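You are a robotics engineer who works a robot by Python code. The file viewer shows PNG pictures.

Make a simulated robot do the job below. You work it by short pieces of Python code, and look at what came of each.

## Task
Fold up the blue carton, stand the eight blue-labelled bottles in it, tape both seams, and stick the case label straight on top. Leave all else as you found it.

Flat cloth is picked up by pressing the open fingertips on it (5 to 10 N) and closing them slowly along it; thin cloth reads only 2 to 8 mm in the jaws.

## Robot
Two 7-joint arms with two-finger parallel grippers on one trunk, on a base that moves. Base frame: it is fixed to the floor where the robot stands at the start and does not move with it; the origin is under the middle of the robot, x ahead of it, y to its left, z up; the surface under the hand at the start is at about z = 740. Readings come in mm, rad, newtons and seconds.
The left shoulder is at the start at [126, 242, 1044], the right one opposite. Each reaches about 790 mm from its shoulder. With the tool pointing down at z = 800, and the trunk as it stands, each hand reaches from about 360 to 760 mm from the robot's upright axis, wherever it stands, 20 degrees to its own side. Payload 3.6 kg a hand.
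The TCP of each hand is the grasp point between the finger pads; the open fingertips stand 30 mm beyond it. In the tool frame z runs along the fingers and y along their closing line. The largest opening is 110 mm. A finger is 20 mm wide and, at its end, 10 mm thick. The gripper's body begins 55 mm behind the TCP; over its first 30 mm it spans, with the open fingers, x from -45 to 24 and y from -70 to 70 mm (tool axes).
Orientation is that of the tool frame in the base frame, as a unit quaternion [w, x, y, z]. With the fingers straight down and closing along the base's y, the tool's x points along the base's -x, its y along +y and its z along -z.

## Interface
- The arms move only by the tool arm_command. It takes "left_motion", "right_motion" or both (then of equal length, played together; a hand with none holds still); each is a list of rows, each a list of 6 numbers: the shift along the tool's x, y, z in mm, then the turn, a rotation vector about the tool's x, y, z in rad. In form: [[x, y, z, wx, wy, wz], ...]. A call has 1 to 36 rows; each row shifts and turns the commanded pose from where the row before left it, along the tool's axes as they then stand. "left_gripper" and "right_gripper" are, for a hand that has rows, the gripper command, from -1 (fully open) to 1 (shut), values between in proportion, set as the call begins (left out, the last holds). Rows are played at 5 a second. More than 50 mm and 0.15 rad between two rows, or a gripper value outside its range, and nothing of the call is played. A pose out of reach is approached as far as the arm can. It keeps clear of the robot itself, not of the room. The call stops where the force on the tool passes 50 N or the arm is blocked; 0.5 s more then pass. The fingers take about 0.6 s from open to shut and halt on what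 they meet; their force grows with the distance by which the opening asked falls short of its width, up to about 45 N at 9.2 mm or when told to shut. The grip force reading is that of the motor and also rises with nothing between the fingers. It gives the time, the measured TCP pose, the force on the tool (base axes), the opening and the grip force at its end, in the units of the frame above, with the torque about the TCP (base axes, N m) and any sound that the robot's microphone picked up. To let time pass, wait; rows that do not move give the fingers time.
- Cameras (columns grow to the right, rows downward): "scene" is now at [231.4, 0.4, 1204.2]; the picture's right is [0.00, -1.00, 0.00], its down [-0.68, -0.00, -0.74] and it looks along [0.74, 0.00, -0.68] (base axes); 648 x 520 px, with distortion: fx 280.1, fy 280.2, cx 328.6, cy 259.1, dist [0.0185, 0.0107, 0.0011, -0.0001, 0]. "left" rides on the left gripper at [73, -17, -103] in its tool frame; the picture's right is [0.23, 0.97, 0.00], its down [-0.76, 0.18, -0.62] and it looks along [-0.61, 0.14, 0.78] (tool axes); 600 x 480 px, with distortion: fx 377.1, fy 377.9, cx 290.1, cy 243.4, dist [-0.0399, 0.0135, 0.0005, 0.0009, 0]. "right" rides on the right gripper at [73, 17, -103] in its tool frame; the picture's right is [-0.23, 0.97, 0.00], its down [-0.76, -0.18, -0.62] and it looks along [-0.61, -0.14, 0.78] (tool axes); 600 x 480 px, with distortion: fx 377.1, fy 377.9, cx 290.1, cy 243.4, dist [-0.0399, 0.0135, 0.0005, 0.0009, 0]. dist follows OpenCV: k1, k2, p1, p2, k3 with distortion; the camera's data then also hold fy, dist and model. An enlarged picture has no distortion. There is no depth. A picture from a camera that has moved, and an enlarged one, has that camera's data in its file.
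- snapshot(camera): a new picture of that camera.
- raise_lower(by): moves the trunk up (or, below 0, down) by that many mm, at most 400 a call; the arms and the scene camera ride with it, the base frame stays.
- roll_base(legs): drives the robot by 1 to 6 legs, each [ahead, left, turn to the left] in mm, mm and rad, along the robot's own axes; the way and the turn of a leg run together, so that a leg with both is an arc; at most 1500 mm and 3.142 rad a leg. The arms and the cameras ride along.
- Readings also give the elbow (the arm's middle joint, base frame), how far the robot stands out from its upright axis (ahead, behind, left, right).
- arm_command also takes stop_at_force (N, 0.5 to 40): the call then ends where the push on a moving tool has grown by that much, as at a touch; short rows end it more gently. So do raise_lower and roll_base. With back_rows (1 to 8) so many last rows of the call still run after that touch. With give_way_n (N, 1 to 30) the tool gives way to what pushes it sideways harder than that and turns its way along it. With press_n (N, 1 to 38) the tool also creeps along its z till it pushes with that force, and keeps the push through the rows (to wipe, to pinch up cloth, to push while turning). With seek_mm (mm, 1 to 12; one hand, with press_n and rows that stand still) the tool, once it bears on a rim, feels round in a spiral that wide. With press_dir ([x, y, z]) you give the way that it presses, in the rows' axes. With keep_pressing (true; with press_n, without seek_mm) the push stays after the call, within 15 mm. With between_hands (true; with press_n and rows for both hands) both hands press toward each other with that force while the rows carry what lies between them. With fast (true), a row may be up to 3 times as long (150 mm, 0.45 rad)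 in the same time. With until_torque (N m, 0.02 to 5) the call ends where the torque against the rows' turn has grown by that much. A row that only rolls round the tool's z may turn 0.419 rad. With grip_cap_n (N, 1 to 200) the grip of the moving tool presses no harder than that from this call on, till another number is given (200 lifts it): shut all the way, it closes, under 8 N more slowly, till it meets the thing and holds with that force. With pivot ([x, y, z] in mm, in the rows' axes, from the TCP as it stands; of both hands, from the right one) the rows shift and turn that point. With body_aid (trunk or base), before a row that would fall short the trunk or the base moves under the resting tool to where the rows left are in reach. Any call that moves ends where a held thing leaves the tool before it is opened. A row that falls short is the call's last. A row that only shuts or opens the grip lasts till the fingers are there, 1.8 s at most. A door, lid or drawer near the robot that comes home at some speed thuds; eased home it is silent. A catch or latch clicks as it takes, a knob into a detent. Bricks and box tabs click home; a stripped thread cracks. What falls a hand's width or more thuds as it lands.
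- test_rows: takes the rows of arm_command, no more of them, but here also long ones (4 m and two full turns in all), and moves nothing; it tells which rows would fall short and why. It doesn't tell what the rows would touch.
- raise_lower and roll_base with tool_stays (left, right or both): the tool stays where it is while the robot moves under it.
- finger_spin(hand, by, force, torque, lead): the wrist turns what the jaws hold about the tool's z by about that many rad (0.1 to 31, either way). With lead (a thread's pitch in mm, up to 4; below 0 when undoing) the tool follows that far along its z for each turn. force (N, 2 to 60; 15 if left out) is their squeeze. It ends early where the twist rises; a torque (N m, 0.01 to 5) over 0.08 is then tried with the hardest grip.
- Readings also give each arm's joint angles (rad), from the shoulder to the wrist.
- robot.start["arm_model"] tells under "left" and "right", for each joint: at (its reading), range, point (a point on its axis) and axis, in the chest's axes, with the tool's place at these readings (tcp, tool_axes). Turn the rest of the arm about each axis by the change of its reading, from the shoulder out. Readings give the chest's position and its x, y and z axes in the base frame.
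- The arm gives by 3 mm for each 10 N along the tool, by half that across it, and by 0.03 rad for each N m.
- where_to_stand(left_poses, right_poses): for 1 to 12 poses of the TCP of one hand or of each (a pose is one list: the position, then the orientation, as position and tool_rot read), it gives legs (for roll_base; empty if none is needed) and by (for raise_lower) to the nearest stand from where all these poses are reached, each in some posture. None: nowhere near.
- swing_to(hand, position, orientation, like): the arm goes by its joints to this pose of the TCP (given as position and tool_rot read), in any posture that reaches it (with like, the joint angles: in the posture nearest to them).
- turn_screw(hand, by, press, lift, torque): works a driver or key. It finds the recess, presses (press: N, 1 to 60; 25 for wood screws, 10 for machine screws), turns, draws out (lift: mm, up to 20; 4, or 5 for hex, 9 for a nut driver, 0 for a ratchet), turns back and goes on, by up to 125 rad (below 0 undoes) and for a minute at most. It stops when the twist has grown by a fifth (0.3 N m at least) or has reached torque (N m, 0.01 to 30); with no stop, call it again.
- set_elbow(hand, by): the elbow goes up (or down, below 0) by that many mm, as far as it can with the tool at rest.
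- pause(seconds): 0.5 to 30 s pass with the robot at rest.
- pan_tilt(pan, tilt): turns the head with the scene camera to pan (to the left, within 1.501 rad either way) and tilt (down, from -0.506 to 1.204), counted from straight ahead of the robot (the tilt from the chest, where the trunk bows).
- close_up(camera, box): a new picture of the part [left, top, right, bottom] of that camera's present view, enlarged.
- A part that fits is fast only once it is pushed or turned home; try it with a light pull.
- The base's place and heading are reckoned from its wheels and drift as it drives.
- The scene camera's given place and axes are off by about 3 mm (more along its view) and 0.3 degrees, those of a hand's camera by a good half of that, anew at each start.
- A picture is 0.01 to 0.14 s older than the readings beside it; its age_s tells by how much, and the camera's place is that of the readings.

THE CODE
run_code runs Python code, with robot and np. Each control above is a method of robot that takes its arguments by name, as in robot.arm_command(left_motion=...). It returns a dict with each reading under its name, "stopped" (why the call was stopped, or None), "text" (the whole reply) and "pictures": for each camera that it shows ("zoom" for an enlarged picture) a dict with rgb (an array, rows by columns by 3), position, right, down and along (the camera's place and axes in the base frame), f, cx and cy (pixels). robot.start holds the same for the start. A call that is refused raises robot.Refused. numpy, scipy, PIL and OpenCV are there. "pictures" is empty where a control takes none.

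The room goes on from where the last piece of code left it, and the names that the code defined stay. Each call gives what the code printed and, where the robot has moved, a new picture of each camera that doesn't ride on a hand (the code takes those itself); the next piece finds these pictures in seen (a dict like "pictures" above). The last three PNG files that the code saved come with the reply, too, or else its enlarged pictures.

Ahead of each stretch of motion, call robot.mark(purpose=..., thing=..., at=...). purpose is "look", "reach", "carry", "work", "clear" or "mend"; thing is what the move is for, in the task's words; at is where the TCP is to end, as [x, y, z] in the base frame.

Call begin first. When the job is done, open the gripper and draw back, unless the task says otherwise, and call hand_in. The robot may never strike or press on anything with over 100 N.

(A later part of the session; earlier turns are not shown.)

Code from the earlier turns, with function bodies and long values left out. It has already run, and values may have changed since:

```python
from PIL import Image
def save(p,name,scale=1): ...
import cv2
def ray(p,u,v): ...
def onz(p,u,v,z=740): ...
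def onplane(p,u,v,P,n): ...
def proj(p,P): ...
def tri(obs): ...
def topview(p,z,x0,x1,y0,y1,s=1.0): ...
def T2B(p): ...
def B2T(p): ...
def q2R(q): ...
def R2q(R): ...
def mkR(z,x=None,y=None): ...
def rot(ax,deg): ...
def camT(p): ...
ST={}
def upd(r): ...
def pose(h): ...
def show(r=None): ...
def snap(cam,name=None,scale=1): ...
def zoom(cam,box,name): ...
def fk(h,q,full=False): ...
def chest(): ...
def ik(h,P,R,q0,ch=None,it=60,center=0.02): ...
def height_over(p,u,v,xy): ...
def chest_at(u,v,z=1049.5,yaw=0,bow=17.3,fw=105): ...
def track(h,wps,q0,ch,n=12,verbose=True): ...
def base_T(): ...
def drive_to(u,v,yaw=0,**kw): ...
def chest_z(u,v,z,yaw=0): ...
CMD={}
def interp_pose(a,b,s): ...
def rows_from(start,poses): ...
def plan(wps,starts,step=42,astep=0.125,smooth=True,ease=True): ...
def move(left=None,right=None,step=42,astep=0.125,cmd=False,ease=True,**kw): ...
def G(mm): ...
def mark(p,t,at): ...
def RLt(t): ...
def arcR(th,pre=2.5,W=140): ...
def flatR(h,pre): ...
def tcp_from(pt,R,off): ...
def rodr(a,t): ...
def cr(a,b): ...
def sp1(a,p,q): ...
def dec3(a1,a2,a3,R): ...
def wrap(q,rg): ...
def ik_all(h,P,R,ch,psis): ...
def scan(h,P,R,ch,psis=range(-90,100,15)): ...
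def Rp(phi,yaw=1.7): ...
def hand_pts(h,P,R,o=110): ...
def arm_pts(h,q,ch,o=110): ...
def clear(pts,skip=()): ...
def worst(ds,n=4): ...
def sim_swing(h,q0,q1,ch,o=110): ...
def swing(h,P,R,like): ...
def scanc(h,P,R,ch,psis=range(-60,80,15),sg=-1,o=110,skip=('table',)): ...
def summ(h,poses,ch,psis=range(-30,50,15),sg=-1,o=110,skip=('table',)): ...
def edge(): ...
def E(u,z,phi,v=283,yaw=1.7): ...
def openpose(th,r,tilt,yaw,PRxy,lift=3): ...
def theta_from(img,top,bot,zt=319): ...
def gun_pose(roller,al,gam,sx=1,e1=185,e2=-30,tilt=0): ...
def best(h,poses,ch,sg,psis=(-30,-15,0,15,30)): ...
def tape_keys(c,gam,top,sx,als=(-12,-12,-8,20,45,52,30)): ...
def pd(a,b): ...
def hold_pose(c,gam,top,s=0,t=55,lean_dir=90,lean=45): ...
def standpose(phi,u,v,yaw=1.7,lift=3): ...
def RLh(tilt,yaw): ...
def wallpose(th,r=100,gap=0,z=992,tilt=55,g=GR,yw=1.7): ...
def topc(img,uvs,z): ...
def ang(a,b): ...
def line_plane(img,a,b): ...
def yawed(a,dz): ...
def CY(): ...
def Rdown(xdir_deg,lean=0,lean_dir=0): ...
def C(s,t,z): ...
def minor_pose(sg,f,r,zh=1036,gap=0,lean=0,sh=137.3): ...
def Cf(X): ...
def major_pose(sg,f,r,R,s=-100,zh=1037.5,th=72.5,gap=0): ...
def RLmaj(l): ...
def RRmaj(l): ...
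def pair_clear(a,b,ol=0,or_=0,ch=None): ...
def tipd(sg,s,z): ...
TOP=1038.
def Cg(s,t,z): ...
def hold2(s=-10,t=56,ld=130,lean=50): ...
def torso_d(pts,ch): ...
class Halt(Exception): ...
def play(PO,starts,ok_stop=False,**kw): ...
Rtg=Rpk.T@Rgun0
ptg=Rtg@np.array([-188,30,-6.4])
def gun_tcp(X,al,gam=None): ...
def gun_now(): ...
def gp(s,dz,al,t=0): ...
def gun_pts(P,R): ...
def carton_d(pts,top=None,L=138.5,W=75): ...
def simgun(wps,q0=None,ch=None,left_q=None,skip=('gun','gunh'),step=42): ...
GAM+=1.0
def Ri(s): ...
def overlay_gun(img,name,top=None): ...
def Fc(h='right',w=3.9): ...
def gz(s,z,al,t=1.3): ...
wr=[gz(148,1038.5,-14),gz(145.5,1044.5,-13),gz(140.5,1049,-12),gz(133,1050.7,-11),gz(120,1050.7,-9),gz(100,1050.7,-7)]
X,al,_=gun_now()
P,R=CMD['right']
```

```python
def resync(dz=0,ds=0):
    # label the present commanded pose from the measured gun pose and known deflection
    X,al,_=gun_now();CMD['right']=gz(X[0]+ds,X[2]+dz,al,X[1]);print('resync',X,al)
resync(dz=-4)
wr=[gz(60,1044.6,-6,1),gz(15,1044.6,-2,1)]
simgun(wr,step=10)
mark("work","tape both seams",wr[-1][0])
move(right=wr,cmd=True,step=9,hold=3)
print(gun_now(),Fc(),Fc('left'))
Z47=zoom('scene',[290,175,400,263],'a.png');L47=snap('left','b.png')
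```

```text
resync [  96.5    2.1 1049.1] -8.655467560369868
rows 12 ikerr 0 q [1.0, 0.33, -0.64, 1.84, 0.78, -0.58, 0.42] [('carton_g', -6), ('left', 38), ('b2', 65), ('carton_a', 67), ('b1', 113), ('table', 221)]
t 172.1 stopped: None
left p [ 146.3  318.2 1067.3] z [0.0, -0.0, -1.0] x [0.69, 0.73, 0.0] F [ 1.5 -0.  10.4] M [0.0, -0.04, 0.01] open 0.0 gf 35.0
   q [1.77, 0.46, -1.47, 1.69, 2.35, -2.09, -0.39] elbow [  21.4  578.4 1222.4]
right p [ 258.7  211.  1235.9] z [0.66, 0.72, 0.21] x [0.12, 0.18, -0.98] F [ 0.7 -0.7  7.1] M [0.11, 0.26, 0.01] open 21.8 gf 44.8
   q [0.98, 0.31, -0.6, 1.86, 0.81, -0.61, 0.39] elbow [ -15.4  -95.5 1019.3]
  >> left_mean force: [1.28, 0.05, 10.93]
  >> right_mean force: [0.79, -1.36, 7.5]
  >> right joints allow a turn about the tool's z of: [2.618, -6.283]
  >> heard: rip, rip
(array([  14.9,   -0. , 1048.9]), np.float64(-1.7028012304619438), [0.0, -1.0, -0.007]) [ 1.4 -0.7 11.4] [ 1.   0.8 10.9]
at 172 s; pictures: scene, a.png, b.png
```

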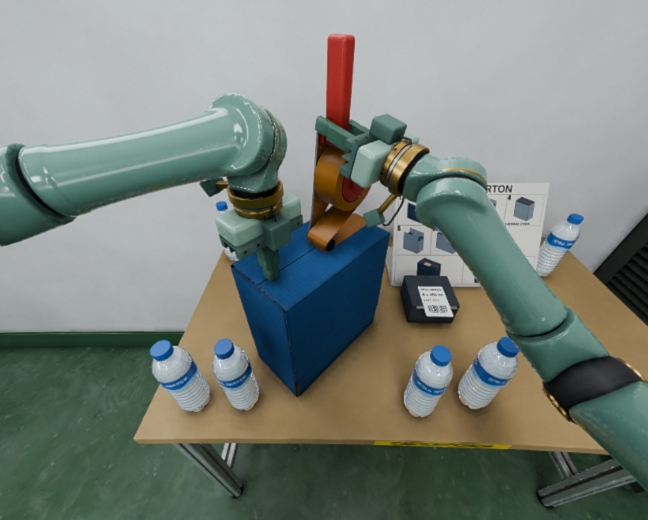

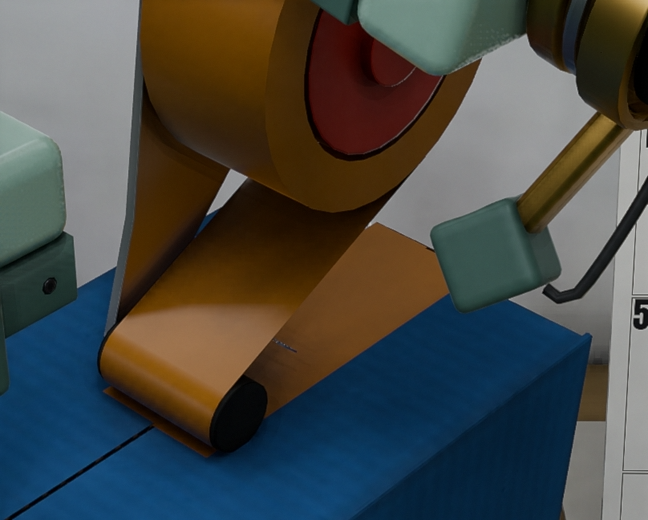

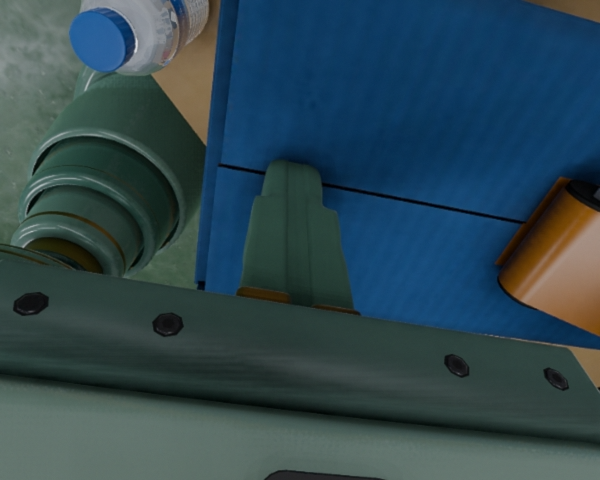

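```python
def hold2(s=-90,t=57,ld=105,lean=40,dz=0,top=None):
    R=Rdown(GAM+ld,lean,GAM+ld);return (C(s,t,(top or TOP)+10*np.sin(np.radians(lean))+dz)-30*R[:,2],R)
ch=chest();sl=[s for s in ik_all('left',*hold2(),ch,[-10,0,10]) if s[1][5]<0];print([(s[1].round(2).tolist()) for s in sl])
wr=[gz(-60,1044,22),gz(-130,1044,42),gz(-152,1036,50),gz(-152,985,52),gz(-152,985,30)]
q=ST['right_joint angles']
for w_ in wr: q=simgun([w_],q0=q,left_q=sl[1][1],step=15)
move(right=wr,cmd=True,test=True)
```

```text
[[1.62, 0.56, -1.36, 1.16, 2.78, -1.96, -0.79]]
Traceback (most recent call last):
  File "code103", line 7, in <module>
    for w_ in wr: q=simgun([w_],q0=q,left_q=sl[1][1],step=15)
                                            ~~^^^
IndexError: list index out of range
at 172 s; pictures: none, as the robot has not moved
```

```python
K=[gz(s,1049,a) for s,a in((15,-2),(-25,10),(-60,22),(-95,32),(-130,42))]+[gz(-152,1036,50),gz(-152,985,52),gz(-152,985,30)]
for s_ in(-90,-40):
  for ld in(105,125,140):
    for ln in(30,40,55):
        sl=[s for s in ik_all('left',*hold2(s_,57,ld,ln),ch,[-10,0,10,20]) if s[1][5]<0]
        if not sl: print(s_,ld,ln,None);continue
        lp=arm_pts('left',sl[-1][1],ch,0)
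        print(s_,ld,ln,[(s[0],round(s[1][4],2)) for s in sl],'q4',sl[0][1][3].round(2),'gun',round(min(pd(np.vstack([gun_pts(*k),hand_pts('right',*k,22)]),lp) for k in K)))
print([s[0] for s in ik_all('left',*pose('left'),ch,range(-30,50,2)) if np.linalg.norm(s[3]-B2T(ST['left_elbow']))<8])
```

```text
-90 105 30 [(-10, np.float64(2.63)), (0, np.float64(2.7)), (10, np.float64(2.8))] q4 1.25 gun 11
-90 105 40 [(-10, np.float64(2.78))] q4 1.16 gun 7
-90 105 55 None
-90 125 30 [(-10, np.float64(2.43)), (0, np.float64(2.51)), (10, np.float64(2.6)), (20, np.float64(2.72)), (20, np.float64(2.72))] q4 1.47 gun -1
-90 125 40 [(-10, np.float64(2.53)), (0, np.float64(2.62)), (10, np.float64(2.74))] q4 1.45 gun 13
-90 125 55 [(-10, np.float64(2.73)), (0, np.float64(2.85))] q4 1.4 gun 22
-90 140 30 [(-10, np.float64(2.26)), (0, np.float64(2.33)), (10, np.float64(2.42)), (20, np.float64(2.54)), (20, np.float64(2.54))] q4 1.63 gun -11
-90 140 40 [(-10, np.float64(2.31)), (0, np.float64(2.39)), (10, np.float64(2.51)), (20, np.float64(2.66)), (20, np.float64(2.66))] q4 1.65 gun -4
-90 140 55 [(-10, np.float64(2.46)), (0, np.float64(2.59)), (10, np.float64(2.77))] q4 1.65 gun 10
-40 105 30 [(-10, np.float64(2.64)), (0, np.float64(2.73)), (10, np.float64(2.84))] q4 0.96 gun -33
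-40 105 40 [(-10, np.float64(2.8))] q4 0.85 gun -40
-40 105 55 [(20, np.float64(-2.79))] q4 0.62 gun -46
-40 125 30 [(-10, np.float64(2.44)), (0, np.float64(2.53)), (10, np.float64(2.64)), (20, np.float64(2.77))] q4 1.24 gun -5
-40 125 40 [(-10, np.float64(2.54)), (0, np.float64(2.65)), (10, np.float64(2.78))] q4 1.23 gun 13
-40 125 55 [(-10, np.float64(2.75))] q4 1.18 gun 18
-40 140 30 [(-10, np.float64(2.26)), (0, np.float64(2.35)), (10, np.float64(2.45)), (20, np.float64(2.58))] q4 1.42 gun -11
-40 140 40 [(-10, np.float64(2.31)), (0, np.float64(2.41)), (10, np.float64(2.54)), (20, np.float64(2.7)), (20, np.float64(2.7))] q4 1.46 gun -3
-40 140 55 [(-10, np.float64(2.46)), (0, np.float64(2.6)), (10, np.float64(2.78))] q4 1.47 gun 11
[-6, -6, -4, -4]
at 172 s; pictures: none, as the robot has not moved
```

```python
H2=hold2(-80,59,123,43)
for ps in(-20,-5,10):
    sl=[s for s in ik_all('left',*H2,ch,[ps]) if s[1][5]<0]
    if not sl: continue
    lp=arm_pts('left',sl[0][1],ch,0)
    print(ps,sl[0][1].round(2).tolist(),[[round(pd(np.vstack([gun_pts(*k),hand_pts('right',*k,22)]),lp[a:b])) for k in K] for a,b in((0,16),(16,40),(40,99))])
ql=[s for s in ik_all('left',*H2,ch,[-5]) if s[1][5]<0][0][1]
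q=ST['right_joint angles']
for w_ in wr: q=simgun([w_],q0=q,left_q=ql,step=15)
move(right=wr,cmd=True,test=True)
```

```text
-20 [1.45, 0.66, -1.12, 1.36, 2.51, -1.75, -0.54] [[84, 51, 30, 25, 43, 59, 65, 43], [115, 81, 51, 23, 23, 22, 26, 22], [233, 176, 130, 105, 93, 60, 30, 96]]
-5 [1.65, 0.7, -1.46, 1.36, 2.65, -1.55, -0.71] [[84, 51, 30, 25, 43, 59, 65, 43], [115, 81, 51, 23, 23, 22, 26, 22], [235, 176, 130, 106, 95, 51, 33, 99]]
10 [1.85, 0.69, -1.8, 1.36, 2.82, -1.39, -0.89] [[84, 51, 30, 25, 43, 59, 65, 43], [115, 81, 51, 23, 23, 22, 26, 22], [236, 175, 129, 106, 95, 42, 37, 96]]
rows 12 ikerr 0 q [0.99, 0.17, -0.87, 2.09, 0.39, -0.85, 0.47] [('carton_g', -8), ('left', 30), ('b2', 56), ('carton_a', 66), ('b1', 70), ('torso', 141)]
rows 10 ikerr 0 q [1.1, 0.02, -1.22, 2.13, 0.12, -1.11, 0.54] [('carton_g', -9), ('left', 20), ('b1', 51), ('torso', 57), ('b2', 57), ('carton_a', 58)]
rows 5 ikerr 0 q [1.14, -0.05, -1.36, 2.1, 0.04, -1.19, 0.56] [('carton_g', -9), ('left', 20), ('torso', 31), ('b1', 52), ('carton_a', 64), ('b2', 83)]
rows 5 ikerr 0 q [1.05, -0.01, -1.47, 2.05, -0.16, -1.09, 0.59] [('carton_g', 0), ('left', 21), ('torso', 32), ('b1', 44), ('b3', 50), ('carton_a', 51)]
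rows 6 ikerr 0 q [0.99, 0.07, -1.26, 2.11, -0.08, -1.0, 0.77] [('carton_g', -6), ('left', 21), ('carton_a', 31), ('torso', 39), ('b1', 44), ('b3', 49)]
right hand would fall short: row 3, 4, 5, 6, 7, 8, 9, 10 (row 3: the arm would meet the other arm; short by 13.0 mm and 0.035 rad; another posture of the arm reaches the last pose; with body_aid the robot looks for a place from which the rows are in reach)
at 172 s; pictures: scene
```

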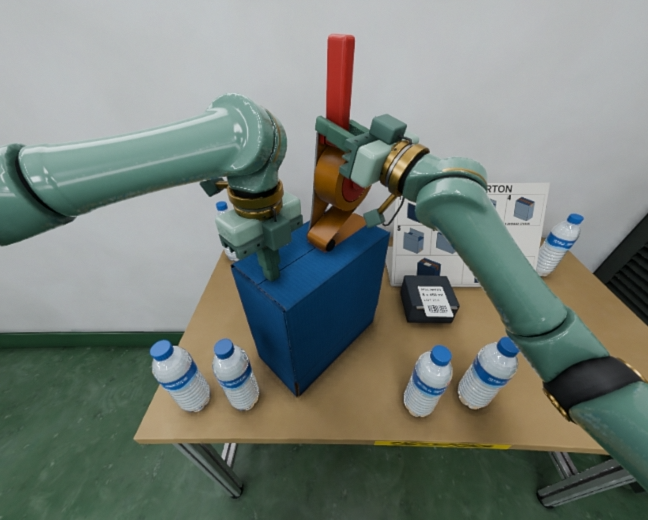

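```python
pl,Rl=pose('left')
H2a=hold2(-83,52,118,35,dz=16)
mark("work","blue carton",H2[0])
move(left=[(pl+[0,0,12]+6*CY()[:,1],Rl),H2a,hold2(-80,59,123,43,dz=8)],step=25,astep=0.14,quiet=True)
print(Cf(pose('left')[0]),Cf(hold2(-80,59,123,43,dz=8)[0]))
move(left=[hold2(-80,59,123,43,dz=-6)],step=4,ease=False,hold=3)
print(gun_now(),Fc(),Fc('left'),Cf(pose('left')[0]))
move(right=wr,cmd=True,test=True)
Z48=zoom('scene',[215,175,400,323],'a.png');L48=snap('left','b.png')
```

```text
[ -92.1   77.8 1069.1] [ -91.1   76.2 1074.8]
t 175.6 stopped: None
left p [ 211.3  369.7 1065.4] z [-0.11, -0.68, -0.73] x [0.12, 0.72, -0.69] F [-3.   2.9 13.5] M [-0.1, 0.14, -0.07] open 0.0 gf 35.1
   q [1.48, 0.67, -1.18, 1.36, 2.54, -1.71, -0.58] elbow [ -15.8  636.1 1152.5]
right p [ 257.5  211.1 1235.3] z [0.66, 0.72, 0.22] x [0.12, 0.18, -0.98] F [1.7 0.  6. ] M [0.2, 0.21, -0.03] open 21.8 gf 45.2
   q [0.98, 0.3, -0.6, 1.86, 0.8, -0.61, 0.39] elbow [ -16.8  -94.8 1016.2]
  >> left_mean force: [-3.47, 2.18, 12.49]
  >> right_mean force: [1.3, -0.2, 6.48]
  >> left joints allow a turn about the tool's z of: [3.142, -3.84]
(array([  13.3,   -0.1, 1048.5]), np.float64(-1.8829111897564883), [0.0, -1.0, -0.011]) [ 1.2  0.6 10.4] [-4.1 -0.1 12.5] [ -91.2   78.  1065.4]
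every row is in reach
at 176 s; pictures: scene, a.png, b.png
```

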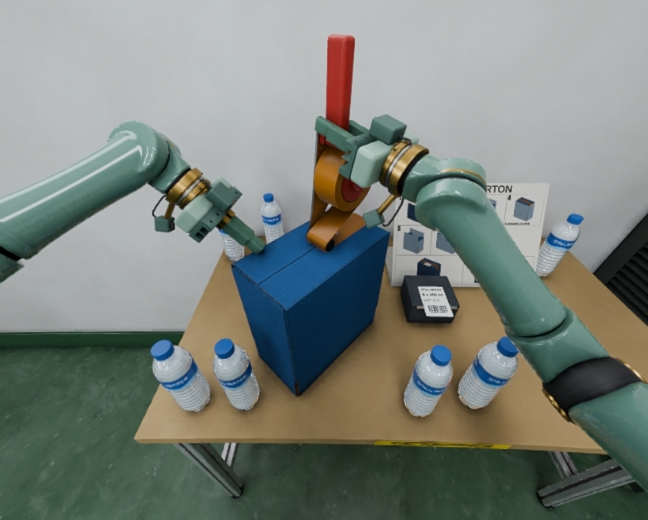

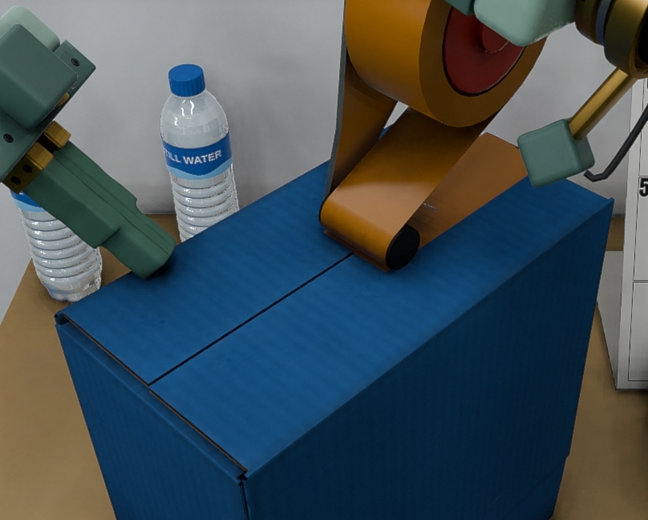

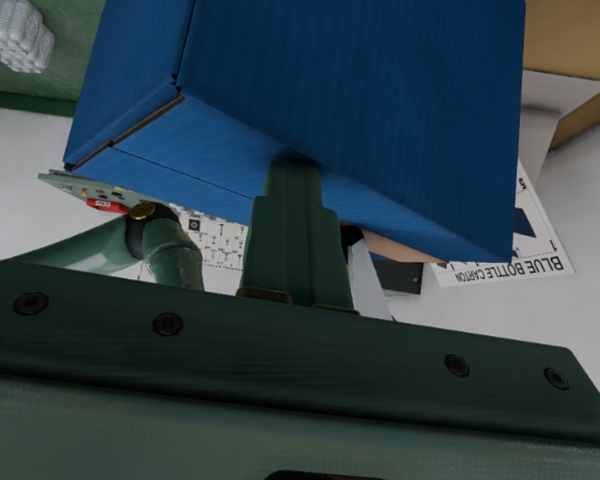

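```python
ptg=ptg+Rtg@np.array([2.8,2.5,0])
resync(dz=-4.2)
wr=[gz(-25,1048,10,0.5),gz(-60,1047.5,23,0.5),gz(-95,1047,35,0.5),gz(-126,1046,46,0.5)]
mark("work","tape both seams",wr[-1][0])
move(right=wr,cmd=True,step=16,astep=0.06,hold=3)
print(gun_now(),Fc(),Fc('left'))
w2=[gz(-138,1045,50,0.5),gz(-142.5,1043.5,53,0.5),gz(-145.5,1040,55,0.5),gz(-146.5,1034,56,0.5),gz(-146.5,985,56,0.5)]
simgun(w2,step=10);move(right=w2,cmd=True,test=True)
Z49=zoom('scene',[200,150,400,330],'a.png');L49=snap('left','b.png')
```

```text
resync [  10.9   -0.1 1051.3] -1.8829111897564883
t 180.3 stopped: None
left p [ 211.3  369.6 1065.4] z [-0.11, -0.68, -0.73] x [0.12, 0.72, -0.69] F [-3.8  2.9 12.2] M [-0.08, 0.12, -0.07] open 0.0 gf 35.1
   q [1.48, 0.67, -1.18, 1.36, 2.54, -1.71, -0.58] elbow [ -15.8  636.1 1152.5]
right p [  46.6  404.1 1198.1] z [0.55, 0.82, 0.14] x [0.68, -0.34, -0.65] F [-0.2 -0.7  4.3] M [-0.69, -0.64, -0.02] open 21.8 gf 44.6
   q [0.9, -0.06, -1.1, 2.14, 0.18, -1.08, 0.14] elbow [-36.1  26.5 986.8]
  >> left_mean force: [-3.99, 2.58, 11.86]
  >> right_mean force: [0.64, -0.64, 4.89]
  >> right joints allow a turn about the tool's z of: [0.698, -5.585]
  >> heard: rip, rip, rip
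(array([-118.5,   -0.1, 1051.6]), np.float64(48.75855104618205), [-0.004, -1.0, -0.007]) [ 0.9 -0.2  8.8] [-4.8 -0.1 11.9]
rows 12 ikerr 0 q [0.94, -0.01, -1.41, 2.05, -0.17, -1.02, 0.38] [('carton_g', -6), ('left', 21), ('torso', 30), ('b1', 43), ('carton_a', 46), ('b3', 54)]
every row is in reach
at 180 s; pictures: scene, a.png, b.png
```

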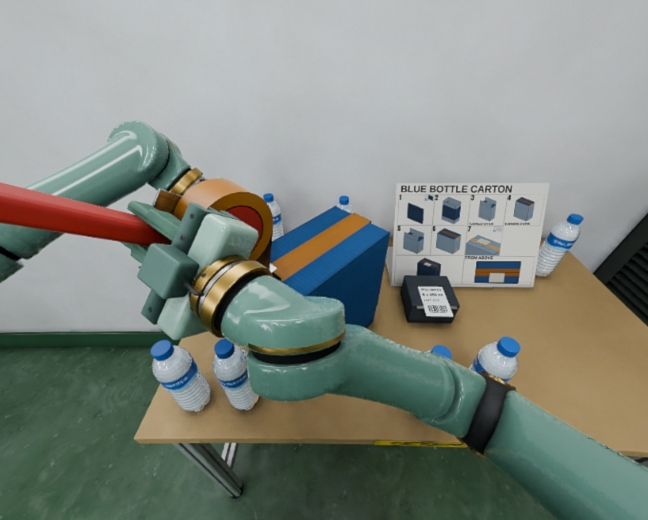

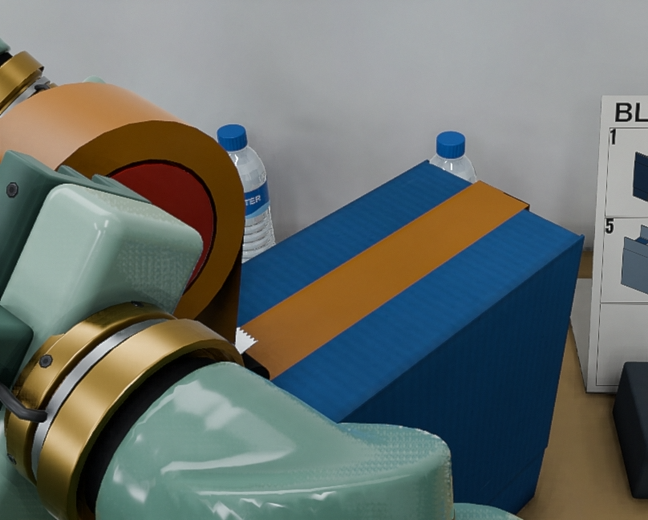

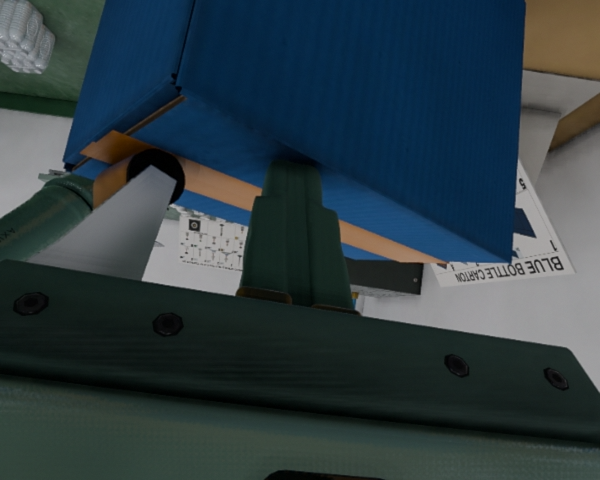

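```python
w2=[gz(-138,1045,49,0.5),gz(-143.5,1043.5,52,0.5),gz(-146,1040,54,0.5),gz(-146.5,1034,55,0.5),gz(-146.5,1020,55,0.5)]
mark("work","tape both seams",gz(-146.5,988,55)[0])
move(right=w2,cmd=True,step=5,astep=0.04,ease=False,hold=2)
print(gun_now(),Fc(),Fc('left'))
L49=snap('left','b.png');zoom('left',[40,60,240,220],'a.png');
```

```text
t 183.6 stopped: None
left p [ 211.2  369.6 1065.4] z [-0.11, -0.68, -0.73] x [0.12, 0.71, -0.69] F [-1.9  1.3 11.5] M [-0.06, 0.05, -0.05] open 0.0 gf 34.9
   q [1.48, 0.67, -1.18, 1.36, 2.54, -1.71, -0.58] elbow [ -15.8  636.1 1152.5]
right p [  15.2  433.5 1155.5] z [0.53, 0.84, 0.11] x [0.76, -0.41, -0.51] F [-1.   2.1 11.1] M [-1.29, -1.26, 0.01] open 24.6 gf 45.0
   q [0.86, -0.08, -1.26, 2.09, 0.01, -1.05, 0.08] elbow [-49.   33.4 973.9]
  >> left_mean force: [-2.12, 1.58, 11.18]
  >> right_mean force: [-1.39, 1.5, 9.92]
  >> right joints allow a turn about the tool's z of: [0.698, -5.236]
(array([-137.5,    0.3, 1032.1]), np.float64(58.92449200508016), [-0.005, -1.0, -0.007]) [-2.   0.5 13.8] [-2.6  0.1 11.2]
at 184 s; pictures: scene, b.png, a.png
```

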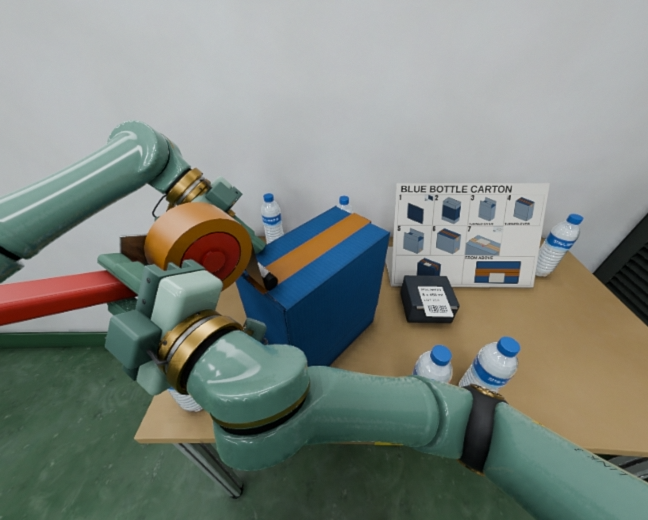

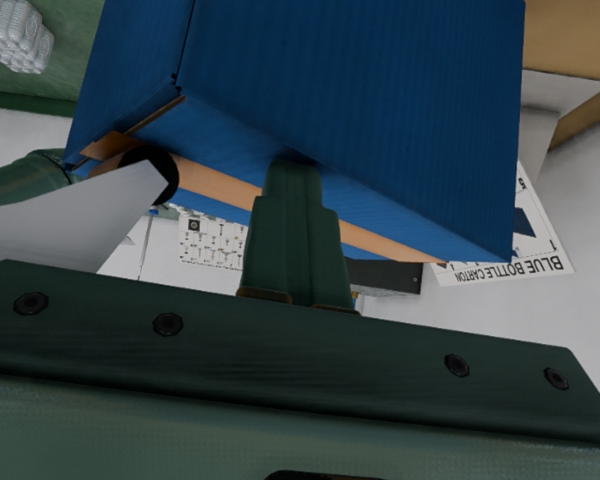

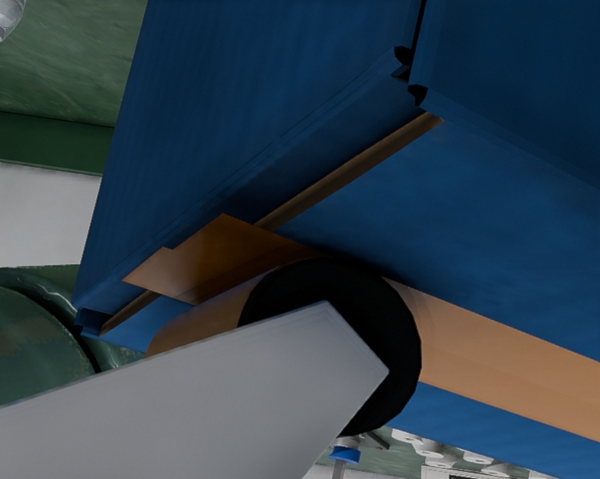

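```python
ZL50=zoom('left',[40,60,240,220],'c.png')
def roller_seen(img,u,v,t=26): return Cf(onplane(img,u,v,C(0,t,0),CY()[:,1]))
print('now',roller_seen(ZL50,331,347),'before',roller_seen(L49,156,178))
mark("mend","tape both seams",gz(-134,1046,50)[0])
move(right=[gz(-142,1038,53,0.5),gz(-134,1047,50,0.5)],cmd=True,step=6,astep=0.04,ease=False,hold=3)
print(gun_now(),Fc(),Fc('left'))
ZL51=zoom('left',[40,60,240,220],'a.png');R51=snap('right','b.png')
```

```text
now [-122.3   26.  1052.5] before [-119.3   26.  1052.5]
t 185.9 stopped: None
left p [ 211.4  369.7 1065.4] z [-0.11, -0.68, -0.73] x [0.12, 0.72, -0.69] F [-4.2  1.4 12.7] M [-0.12, 0.11, -0.04] open 0.0 gf 34.8
   q [1.48, 0.67, -1.18, 1.36, 2.54, -1.71, -0.58] elbow [ -15.8  636.1 1152.5]
right p [  32.6  417.9 1188.6] z [0.54, 0.83, 0.13] x [0.71, -0.36, -0.61] F [ 0.4 -0.3  1.9] M [-0.31, -0.34, 0.06] open 22.2 gf 44.6
   q [0.9, -0.08, -1.16, 2.13, 0.13, -1.08, 0.13] elbow [-38.1  32.9 981.7]
  >> left_mean force: [-3.77, 1.85, 12.14]
  >> right_mean force: [0.57, 0.38, 1.03]
  >> right joints allow a turn about the tool's z of: [0.698, -5.411]
(array([-131. ,    1.4, 1048.2]), np.float64(51.650761494506256), [0.003, -1.0, -0.006]) [0.3 0.6 4.9] [-4.2 -0.6 12.1]
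at 186 s; pictures: scene, c.png, a.png, b.png
```

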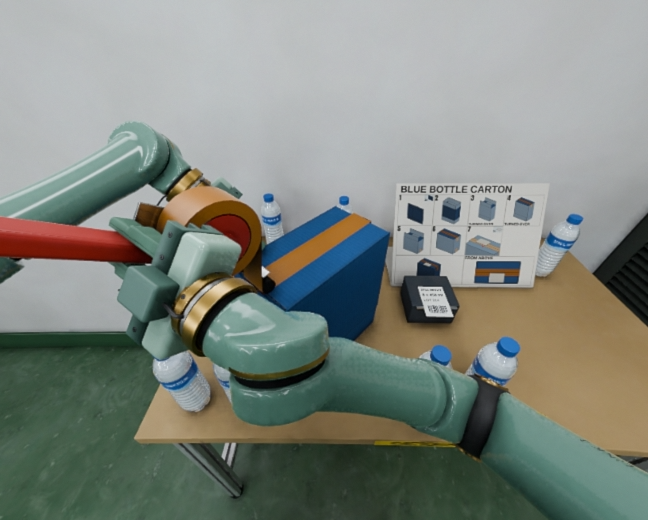

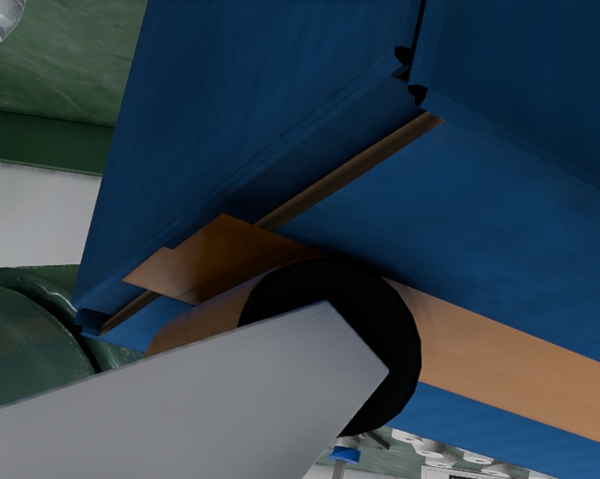

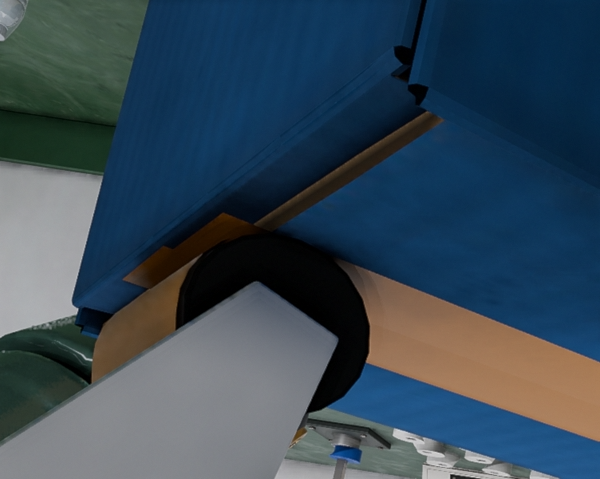

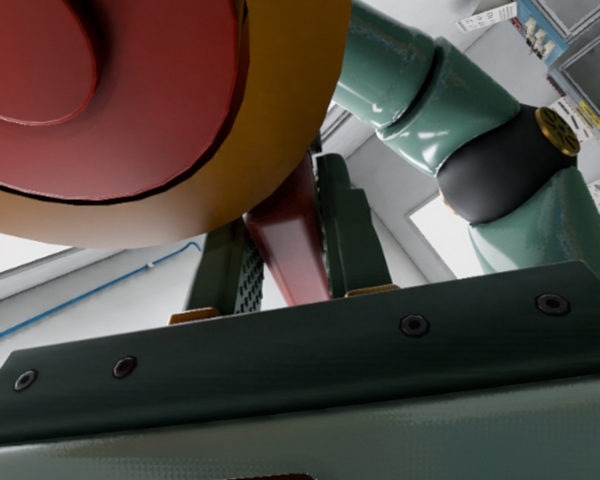

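```python
print(ST.keys())
print(gun_now())
c=snap('scene','S60.png',1.5)
cz=zoom('left',[0,0,400,320],'ZL60.png')
cr=snap('right','R60.png',1.5)
```

```text
dict_keys(['stopped', 'text', 'clock', 'left_position', 'left_tool_rot', 'left_force', 'left_torque', 'left_opening', 'left_finger_force', 'left_joint angles', 'left_elbow', 'right_position', 'right_tool_rot', 'right_force', 'right_torque', 'right_opening', 'right_finger_force', 'right_joint angles', 'right_elbow', 'trunk travel left (down, up)', 'robot x, y, heading', 'stands out', 'chest position', 'chest axes', 'head pan, tilt', "left joints allow a turn about the tool's z of", "right joints allow a turn about the tool's z of", 'stopped in row 7 (left hand)', 'left_mean force', 'right_mean force', 'stopped in row 3 (right hand)', 'stopped in row 7 (right hand)', 'right hand out of reach, approached as far as the arm can', 'heard', 'stopped in row 6 (right hand)'])
(array([-131. ,    1.4, 1048.2]), np.float64(51.650761494506256), [0.003, -1.0, -0.006])
at 186 s; pictures: S60.png, ZL60.png, R60.png
```

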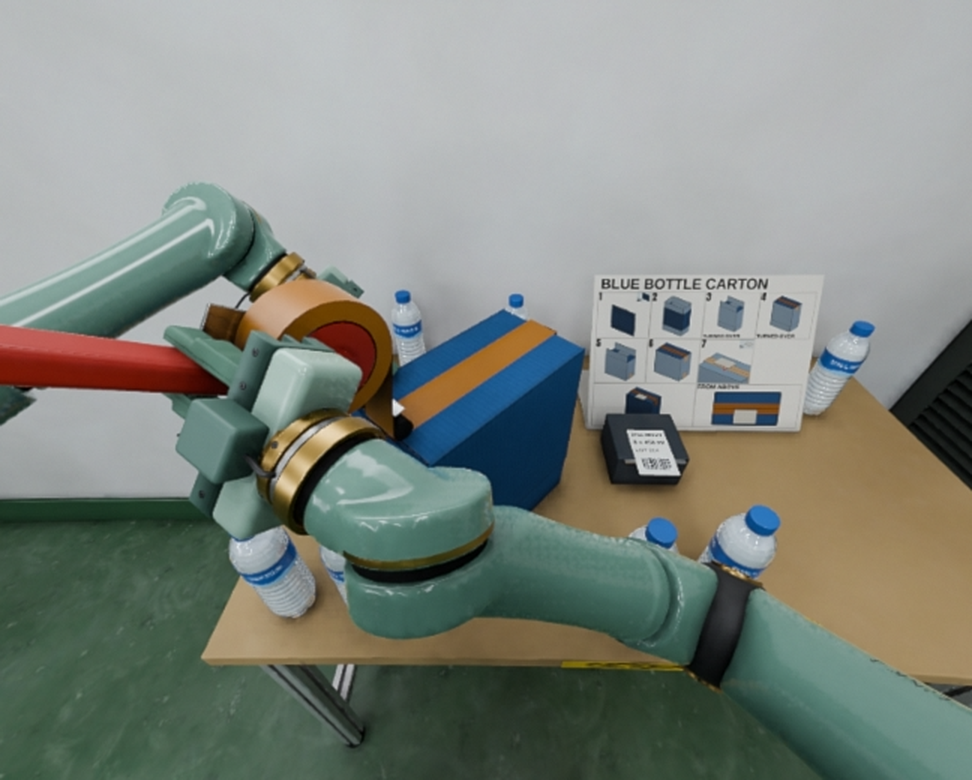

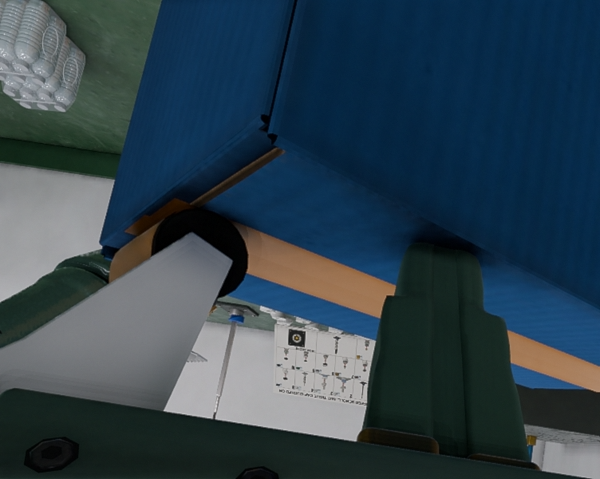

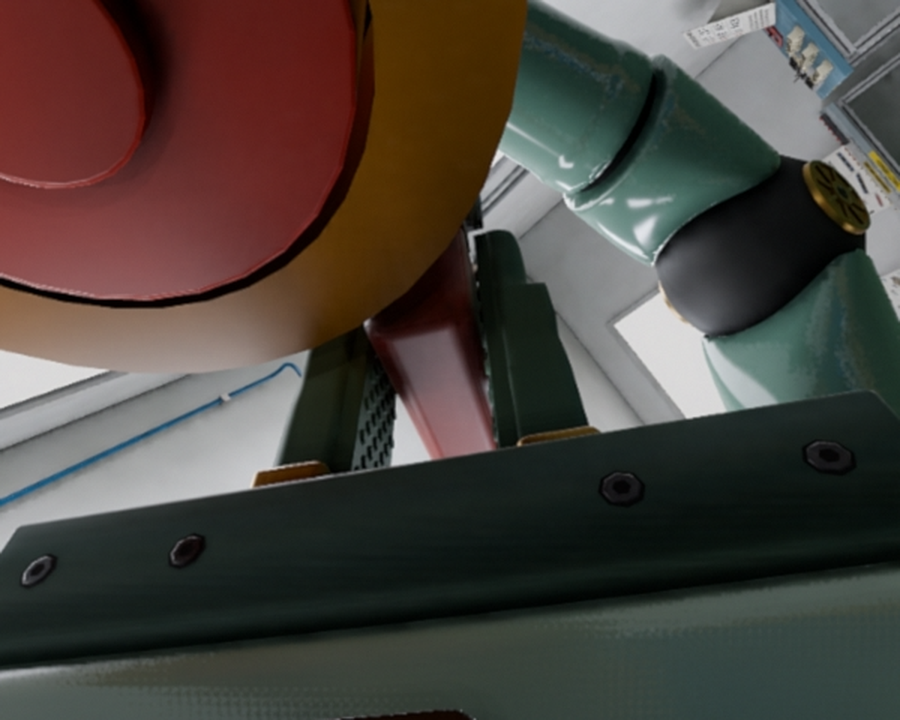

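```python
import os,glob
print(os.getcwd()); fs=sorted(glob.glob('*.png'),key=os.path.getmtime); print(fs)
z=zoom('scene',[385,175,560,295],'card60.png')
z2=zoom('scene',[220,220,320,310],'gun60.png')
print(Rtg.round(3),ptg)
```

```text
/workdir/runs/start0
['card.png', 'l.png', 'r.png', 'c.png', 'a.png', 'b.png', 'S60.png', 'ZL60.png', 'R60.png']
[[-1.   0.  -0.2]
 [ 0.   1.  -0. ]
 [ 0.2 -0.  -1. ]] [182.7  31.8 -31.8]
at 186 s; pictures: card60.png, gun60.png
```

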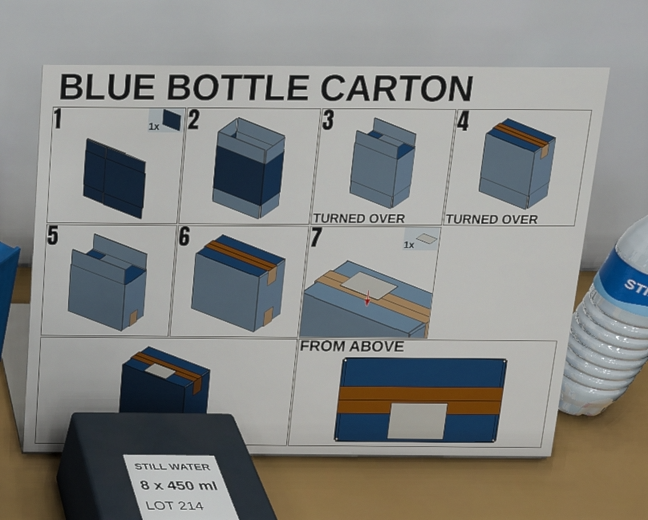

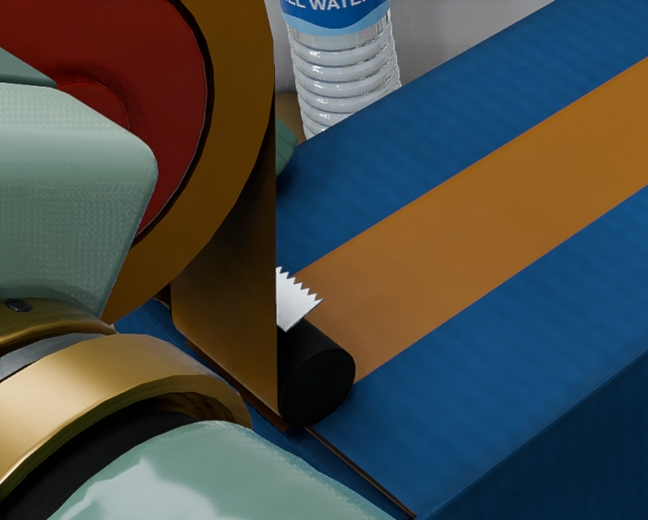

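```python
z=zoom('left',[40,60,240,220],'ZL61.png')
print(roller_seen(z,273,323)); print(Fc('right'),Fc('left'),ST['right_torque'])
def cmd_gun():
    P,R=CMD['right'];Rg=R@Rtg;X=P+R@ptg;h=CY().T@Rg[:,0];return Cf(X),round(np.degrees(np.arctan2(-h[0],h[2])),1)
print(cmd_gun())
W=[gz(-145,1047,51,.5),gz(-150,1045,52,.5),gz(-151,1040,54,.5),gz(-150,1000,56,.5),gz(-150,975,56,.5),gz(-152,975,42,.5),gz(-158,975,30,.5)]
for k in (5,6,7): simgun(W[:k])
move(right=W,cmd=True,test=True)
im=np.ascontiguousarray(z['rgb'].astype(np.uint8)).copy()
T=1038.5
for c in([(-138.5,-75,T),(138.5,-75,T),(138.5,75,T),(-138.5,75,T),(-138.5,-75,T)],[(-138.5,75,T),(-138.5,75,T-100)],[(-138.5,25,T),(-138.5,25,T-50),(-138.5,-25,T-50),(-138.5,-25,T)]):
    cv2.polylines(im,[np.round(proj(z,[C(*p) for p in c])*8).astype(np.int32)],False,(255,255,0),1,cv2.LINE_AA,3)
Image.fromarray(im).save('ZL61o.png')
```

```text
[-130.1   26.  1052.1]
[0.3 0.6 4.9] [-4.2 -0.6 12.1] [-0.26, -0.38, 0.06]
(array([-134. ,    0.5, 1047. ]), np.float64(50.0))
rows 4 ikerr 0 q [0.82, -0.02, -1.36, 2.04, -0.2, -0.95, 0.25] [('carton_g', 0), ('left', 18), ('torso', 30), ('b3', 45), ('carton_a', 49), ('b1', 50)]
rows 6 ikerr 0 q [0.81, 0.0, -1.24, 2.08, -0.12, -0.92, 0.38] [('carton_g', -1), ('left', 18), ('torso', 30), ('carton_a', 36), ('b3', 43), ('b1', 50)]
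rows 8 ikerr 0 q [0.8, 0.02, -1.16, 2.1, -0.07, -0.9, 0.52] [('carton_g', -1), ('left', 18), ('carton_a', 28), ('torso', 30), ('b3', 39), ('b1', 50)]
every row is in reach
at 186 s; pictures: scene, ZL61.png, ZL61o.png
```

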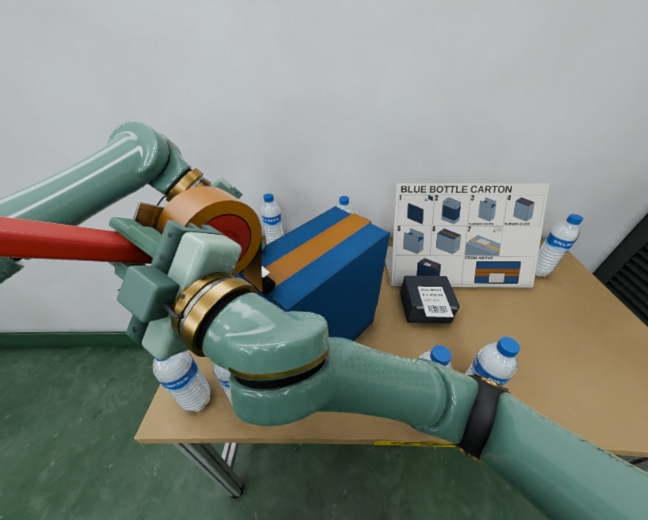

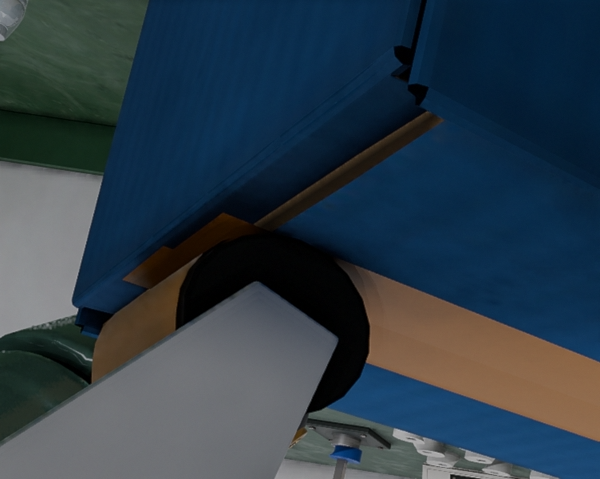

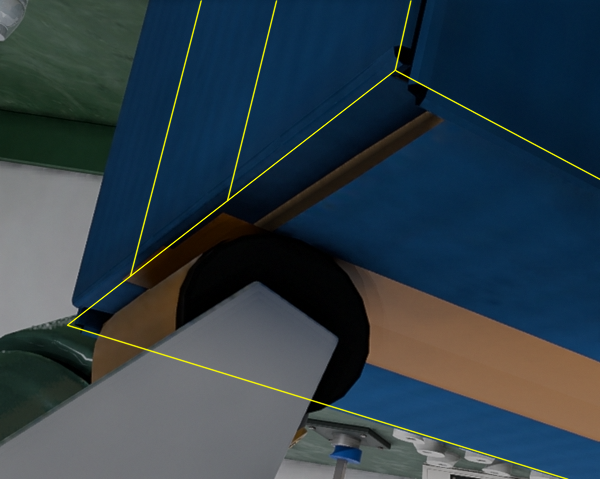

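```python
W=[gz(-142,1047,50,.5),gz(-147,1046,51,.5),gz(-150,1042.5,52,.5),gz(-151,1037,53,.5),gz(-151,1028,54,.5)]
mark('work','tape on the bottom seam',W[-1][0])
r=move(right=W,cmd=True,step=7,hold=2)
print(gun_now(),Fc('right'),Fc('left'),ST['right_torque']); print([l for l in r['text'].split('\n') if 'heard' in l])
z=zoom('left',[40,20,240,180],'ZL62.png')
```

```text
t 188.3 stopped: None
left p [ 211.5  369.8 1065.4] z [-0.11, -0.68, -0.72] x [0.12, 0.71, -0.69] F [-1.3  2.  13. ] M [-0.09, 0.06, -0.04] open 0.0 gf 34.7
   q [1.48, 0.67, -1.18, 1.36, 2.54, -1.71, -0.58] elbow [ -12.4  636.8 1151.6]
right p [  13.6  434.4 1162.2] z [0.53, 0.84, 0.13] x [0.73, -0.38, -0.57] F [-0.9  0.9 -4.2] M [0.33, 0.38, 0.0] open 21.7 gf 44.8
   q [0.83, -0.1, -1.24, 2.1, -0.0, -1.05, 0.12] elbow [-54.6  39.8 972.6]
  >> left_mean force: [-1.99, 1.53, 12.82]
  >> right_mean force: [-0.75, 0.55, -4.18]
  >> right joints allow a turn about the tool's z of: [0.698, -5.236]
(array([-149.6,    0.6, 1027.9]), np.float64(54.34602945874789), [-0.001, -1.0, -0.008]) [-0.9  0.  -0.3] [-2.5  0.2 12.8] [0.27, 0.42, 0.0]
[]
at 188 s; pictures: scene, ZL62.png
```

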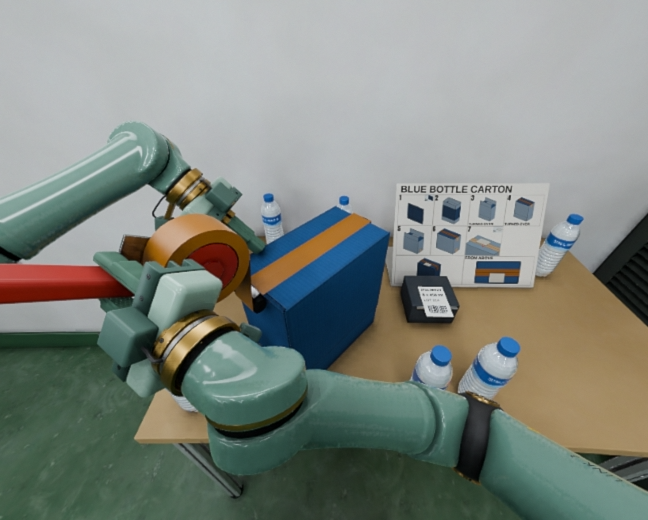

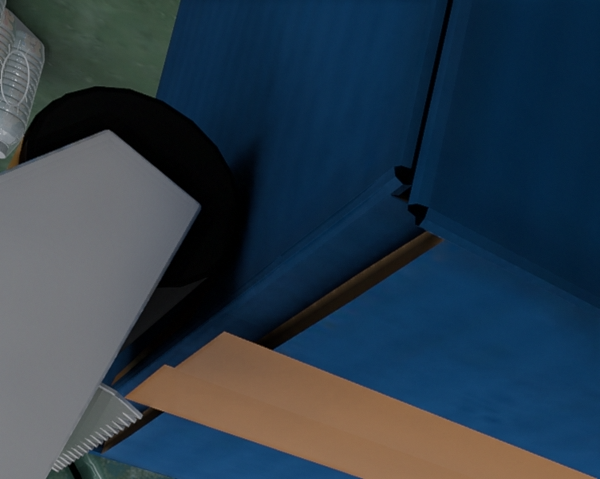

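```python
print(r['text'])
z=zoom('left',[40,80,150,175],'ZL63.png')
a=np.array(Image.open('ZL63.png')).astype(float); Image.fromarray((255*(a/255)**0.5).astype(np.uint8)).save('ZL63.png')
z2=zoom('scene',[225,255,305,325],'gun63.png')
a=np.array(Image.open('gun63.png')).astype(float); Image.fromarray((255*(a/255)**0.7).astype(np.uint8)).save('gun63.png')
c=snap('left','L63.png',1.5)
```

```text
clock: 188.3
left_position: [563.2, 436.7, 1065.4]
left_tool_rot: [0.261, 0.663, 0.65, -0.264]
left_force: [-1.6, 1.8, 13.0]
left_mean force: [-1.99, 1.53, 12.82]
left_torque: [-0.1, 0.05, -0.04]
left_opening: 0.0
left_finger_force: 34.7
left_joint angles: [1.478, 0.668, -1.175, 1.361, 2.538, -1.709, -0.578]
left_elbow: [302.7, 668.2, 1151.6]
right_position: [358.0, 471.7, 1162.2]
right_tool_rot: [0.748, -0.573, 0.327, 0.072]
right_force: [-1.0, 0.8, -4.2]
right_mean force: [-0.75, 0.55, -4.18]
right_torque: [0.27, 0.42, 0.0]
right_opening: 21.7
right_finger_force: 44.8
right_joint angles: [0.834, -0.103, -1.241, 2.096, -0.003, -1.052, 0.12]
right_elbow: [348.2, 71.4, 972.6]
right joints allow a turn about the tool's z of: [0.698, -5.236]
trunk travel left (down, up): [-315.0, 448.0]
robot x, y, heading: [48.5, 206.8, 0.166]
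stands out: [629.0, 327.0, 490.0, 300.0]
chest position: [93.7, 215.8, 1202.1]
chest axes: [[0.9779, 0.1612, -0.1332], [-0.1627, 0.9867, -0.0004], [0.1314, 0.022, 0.9911]]
head pan, tilt: [0.0, 0.721]
at 188 s; pictures: ZL63.png, gun63.png, L63.png
```

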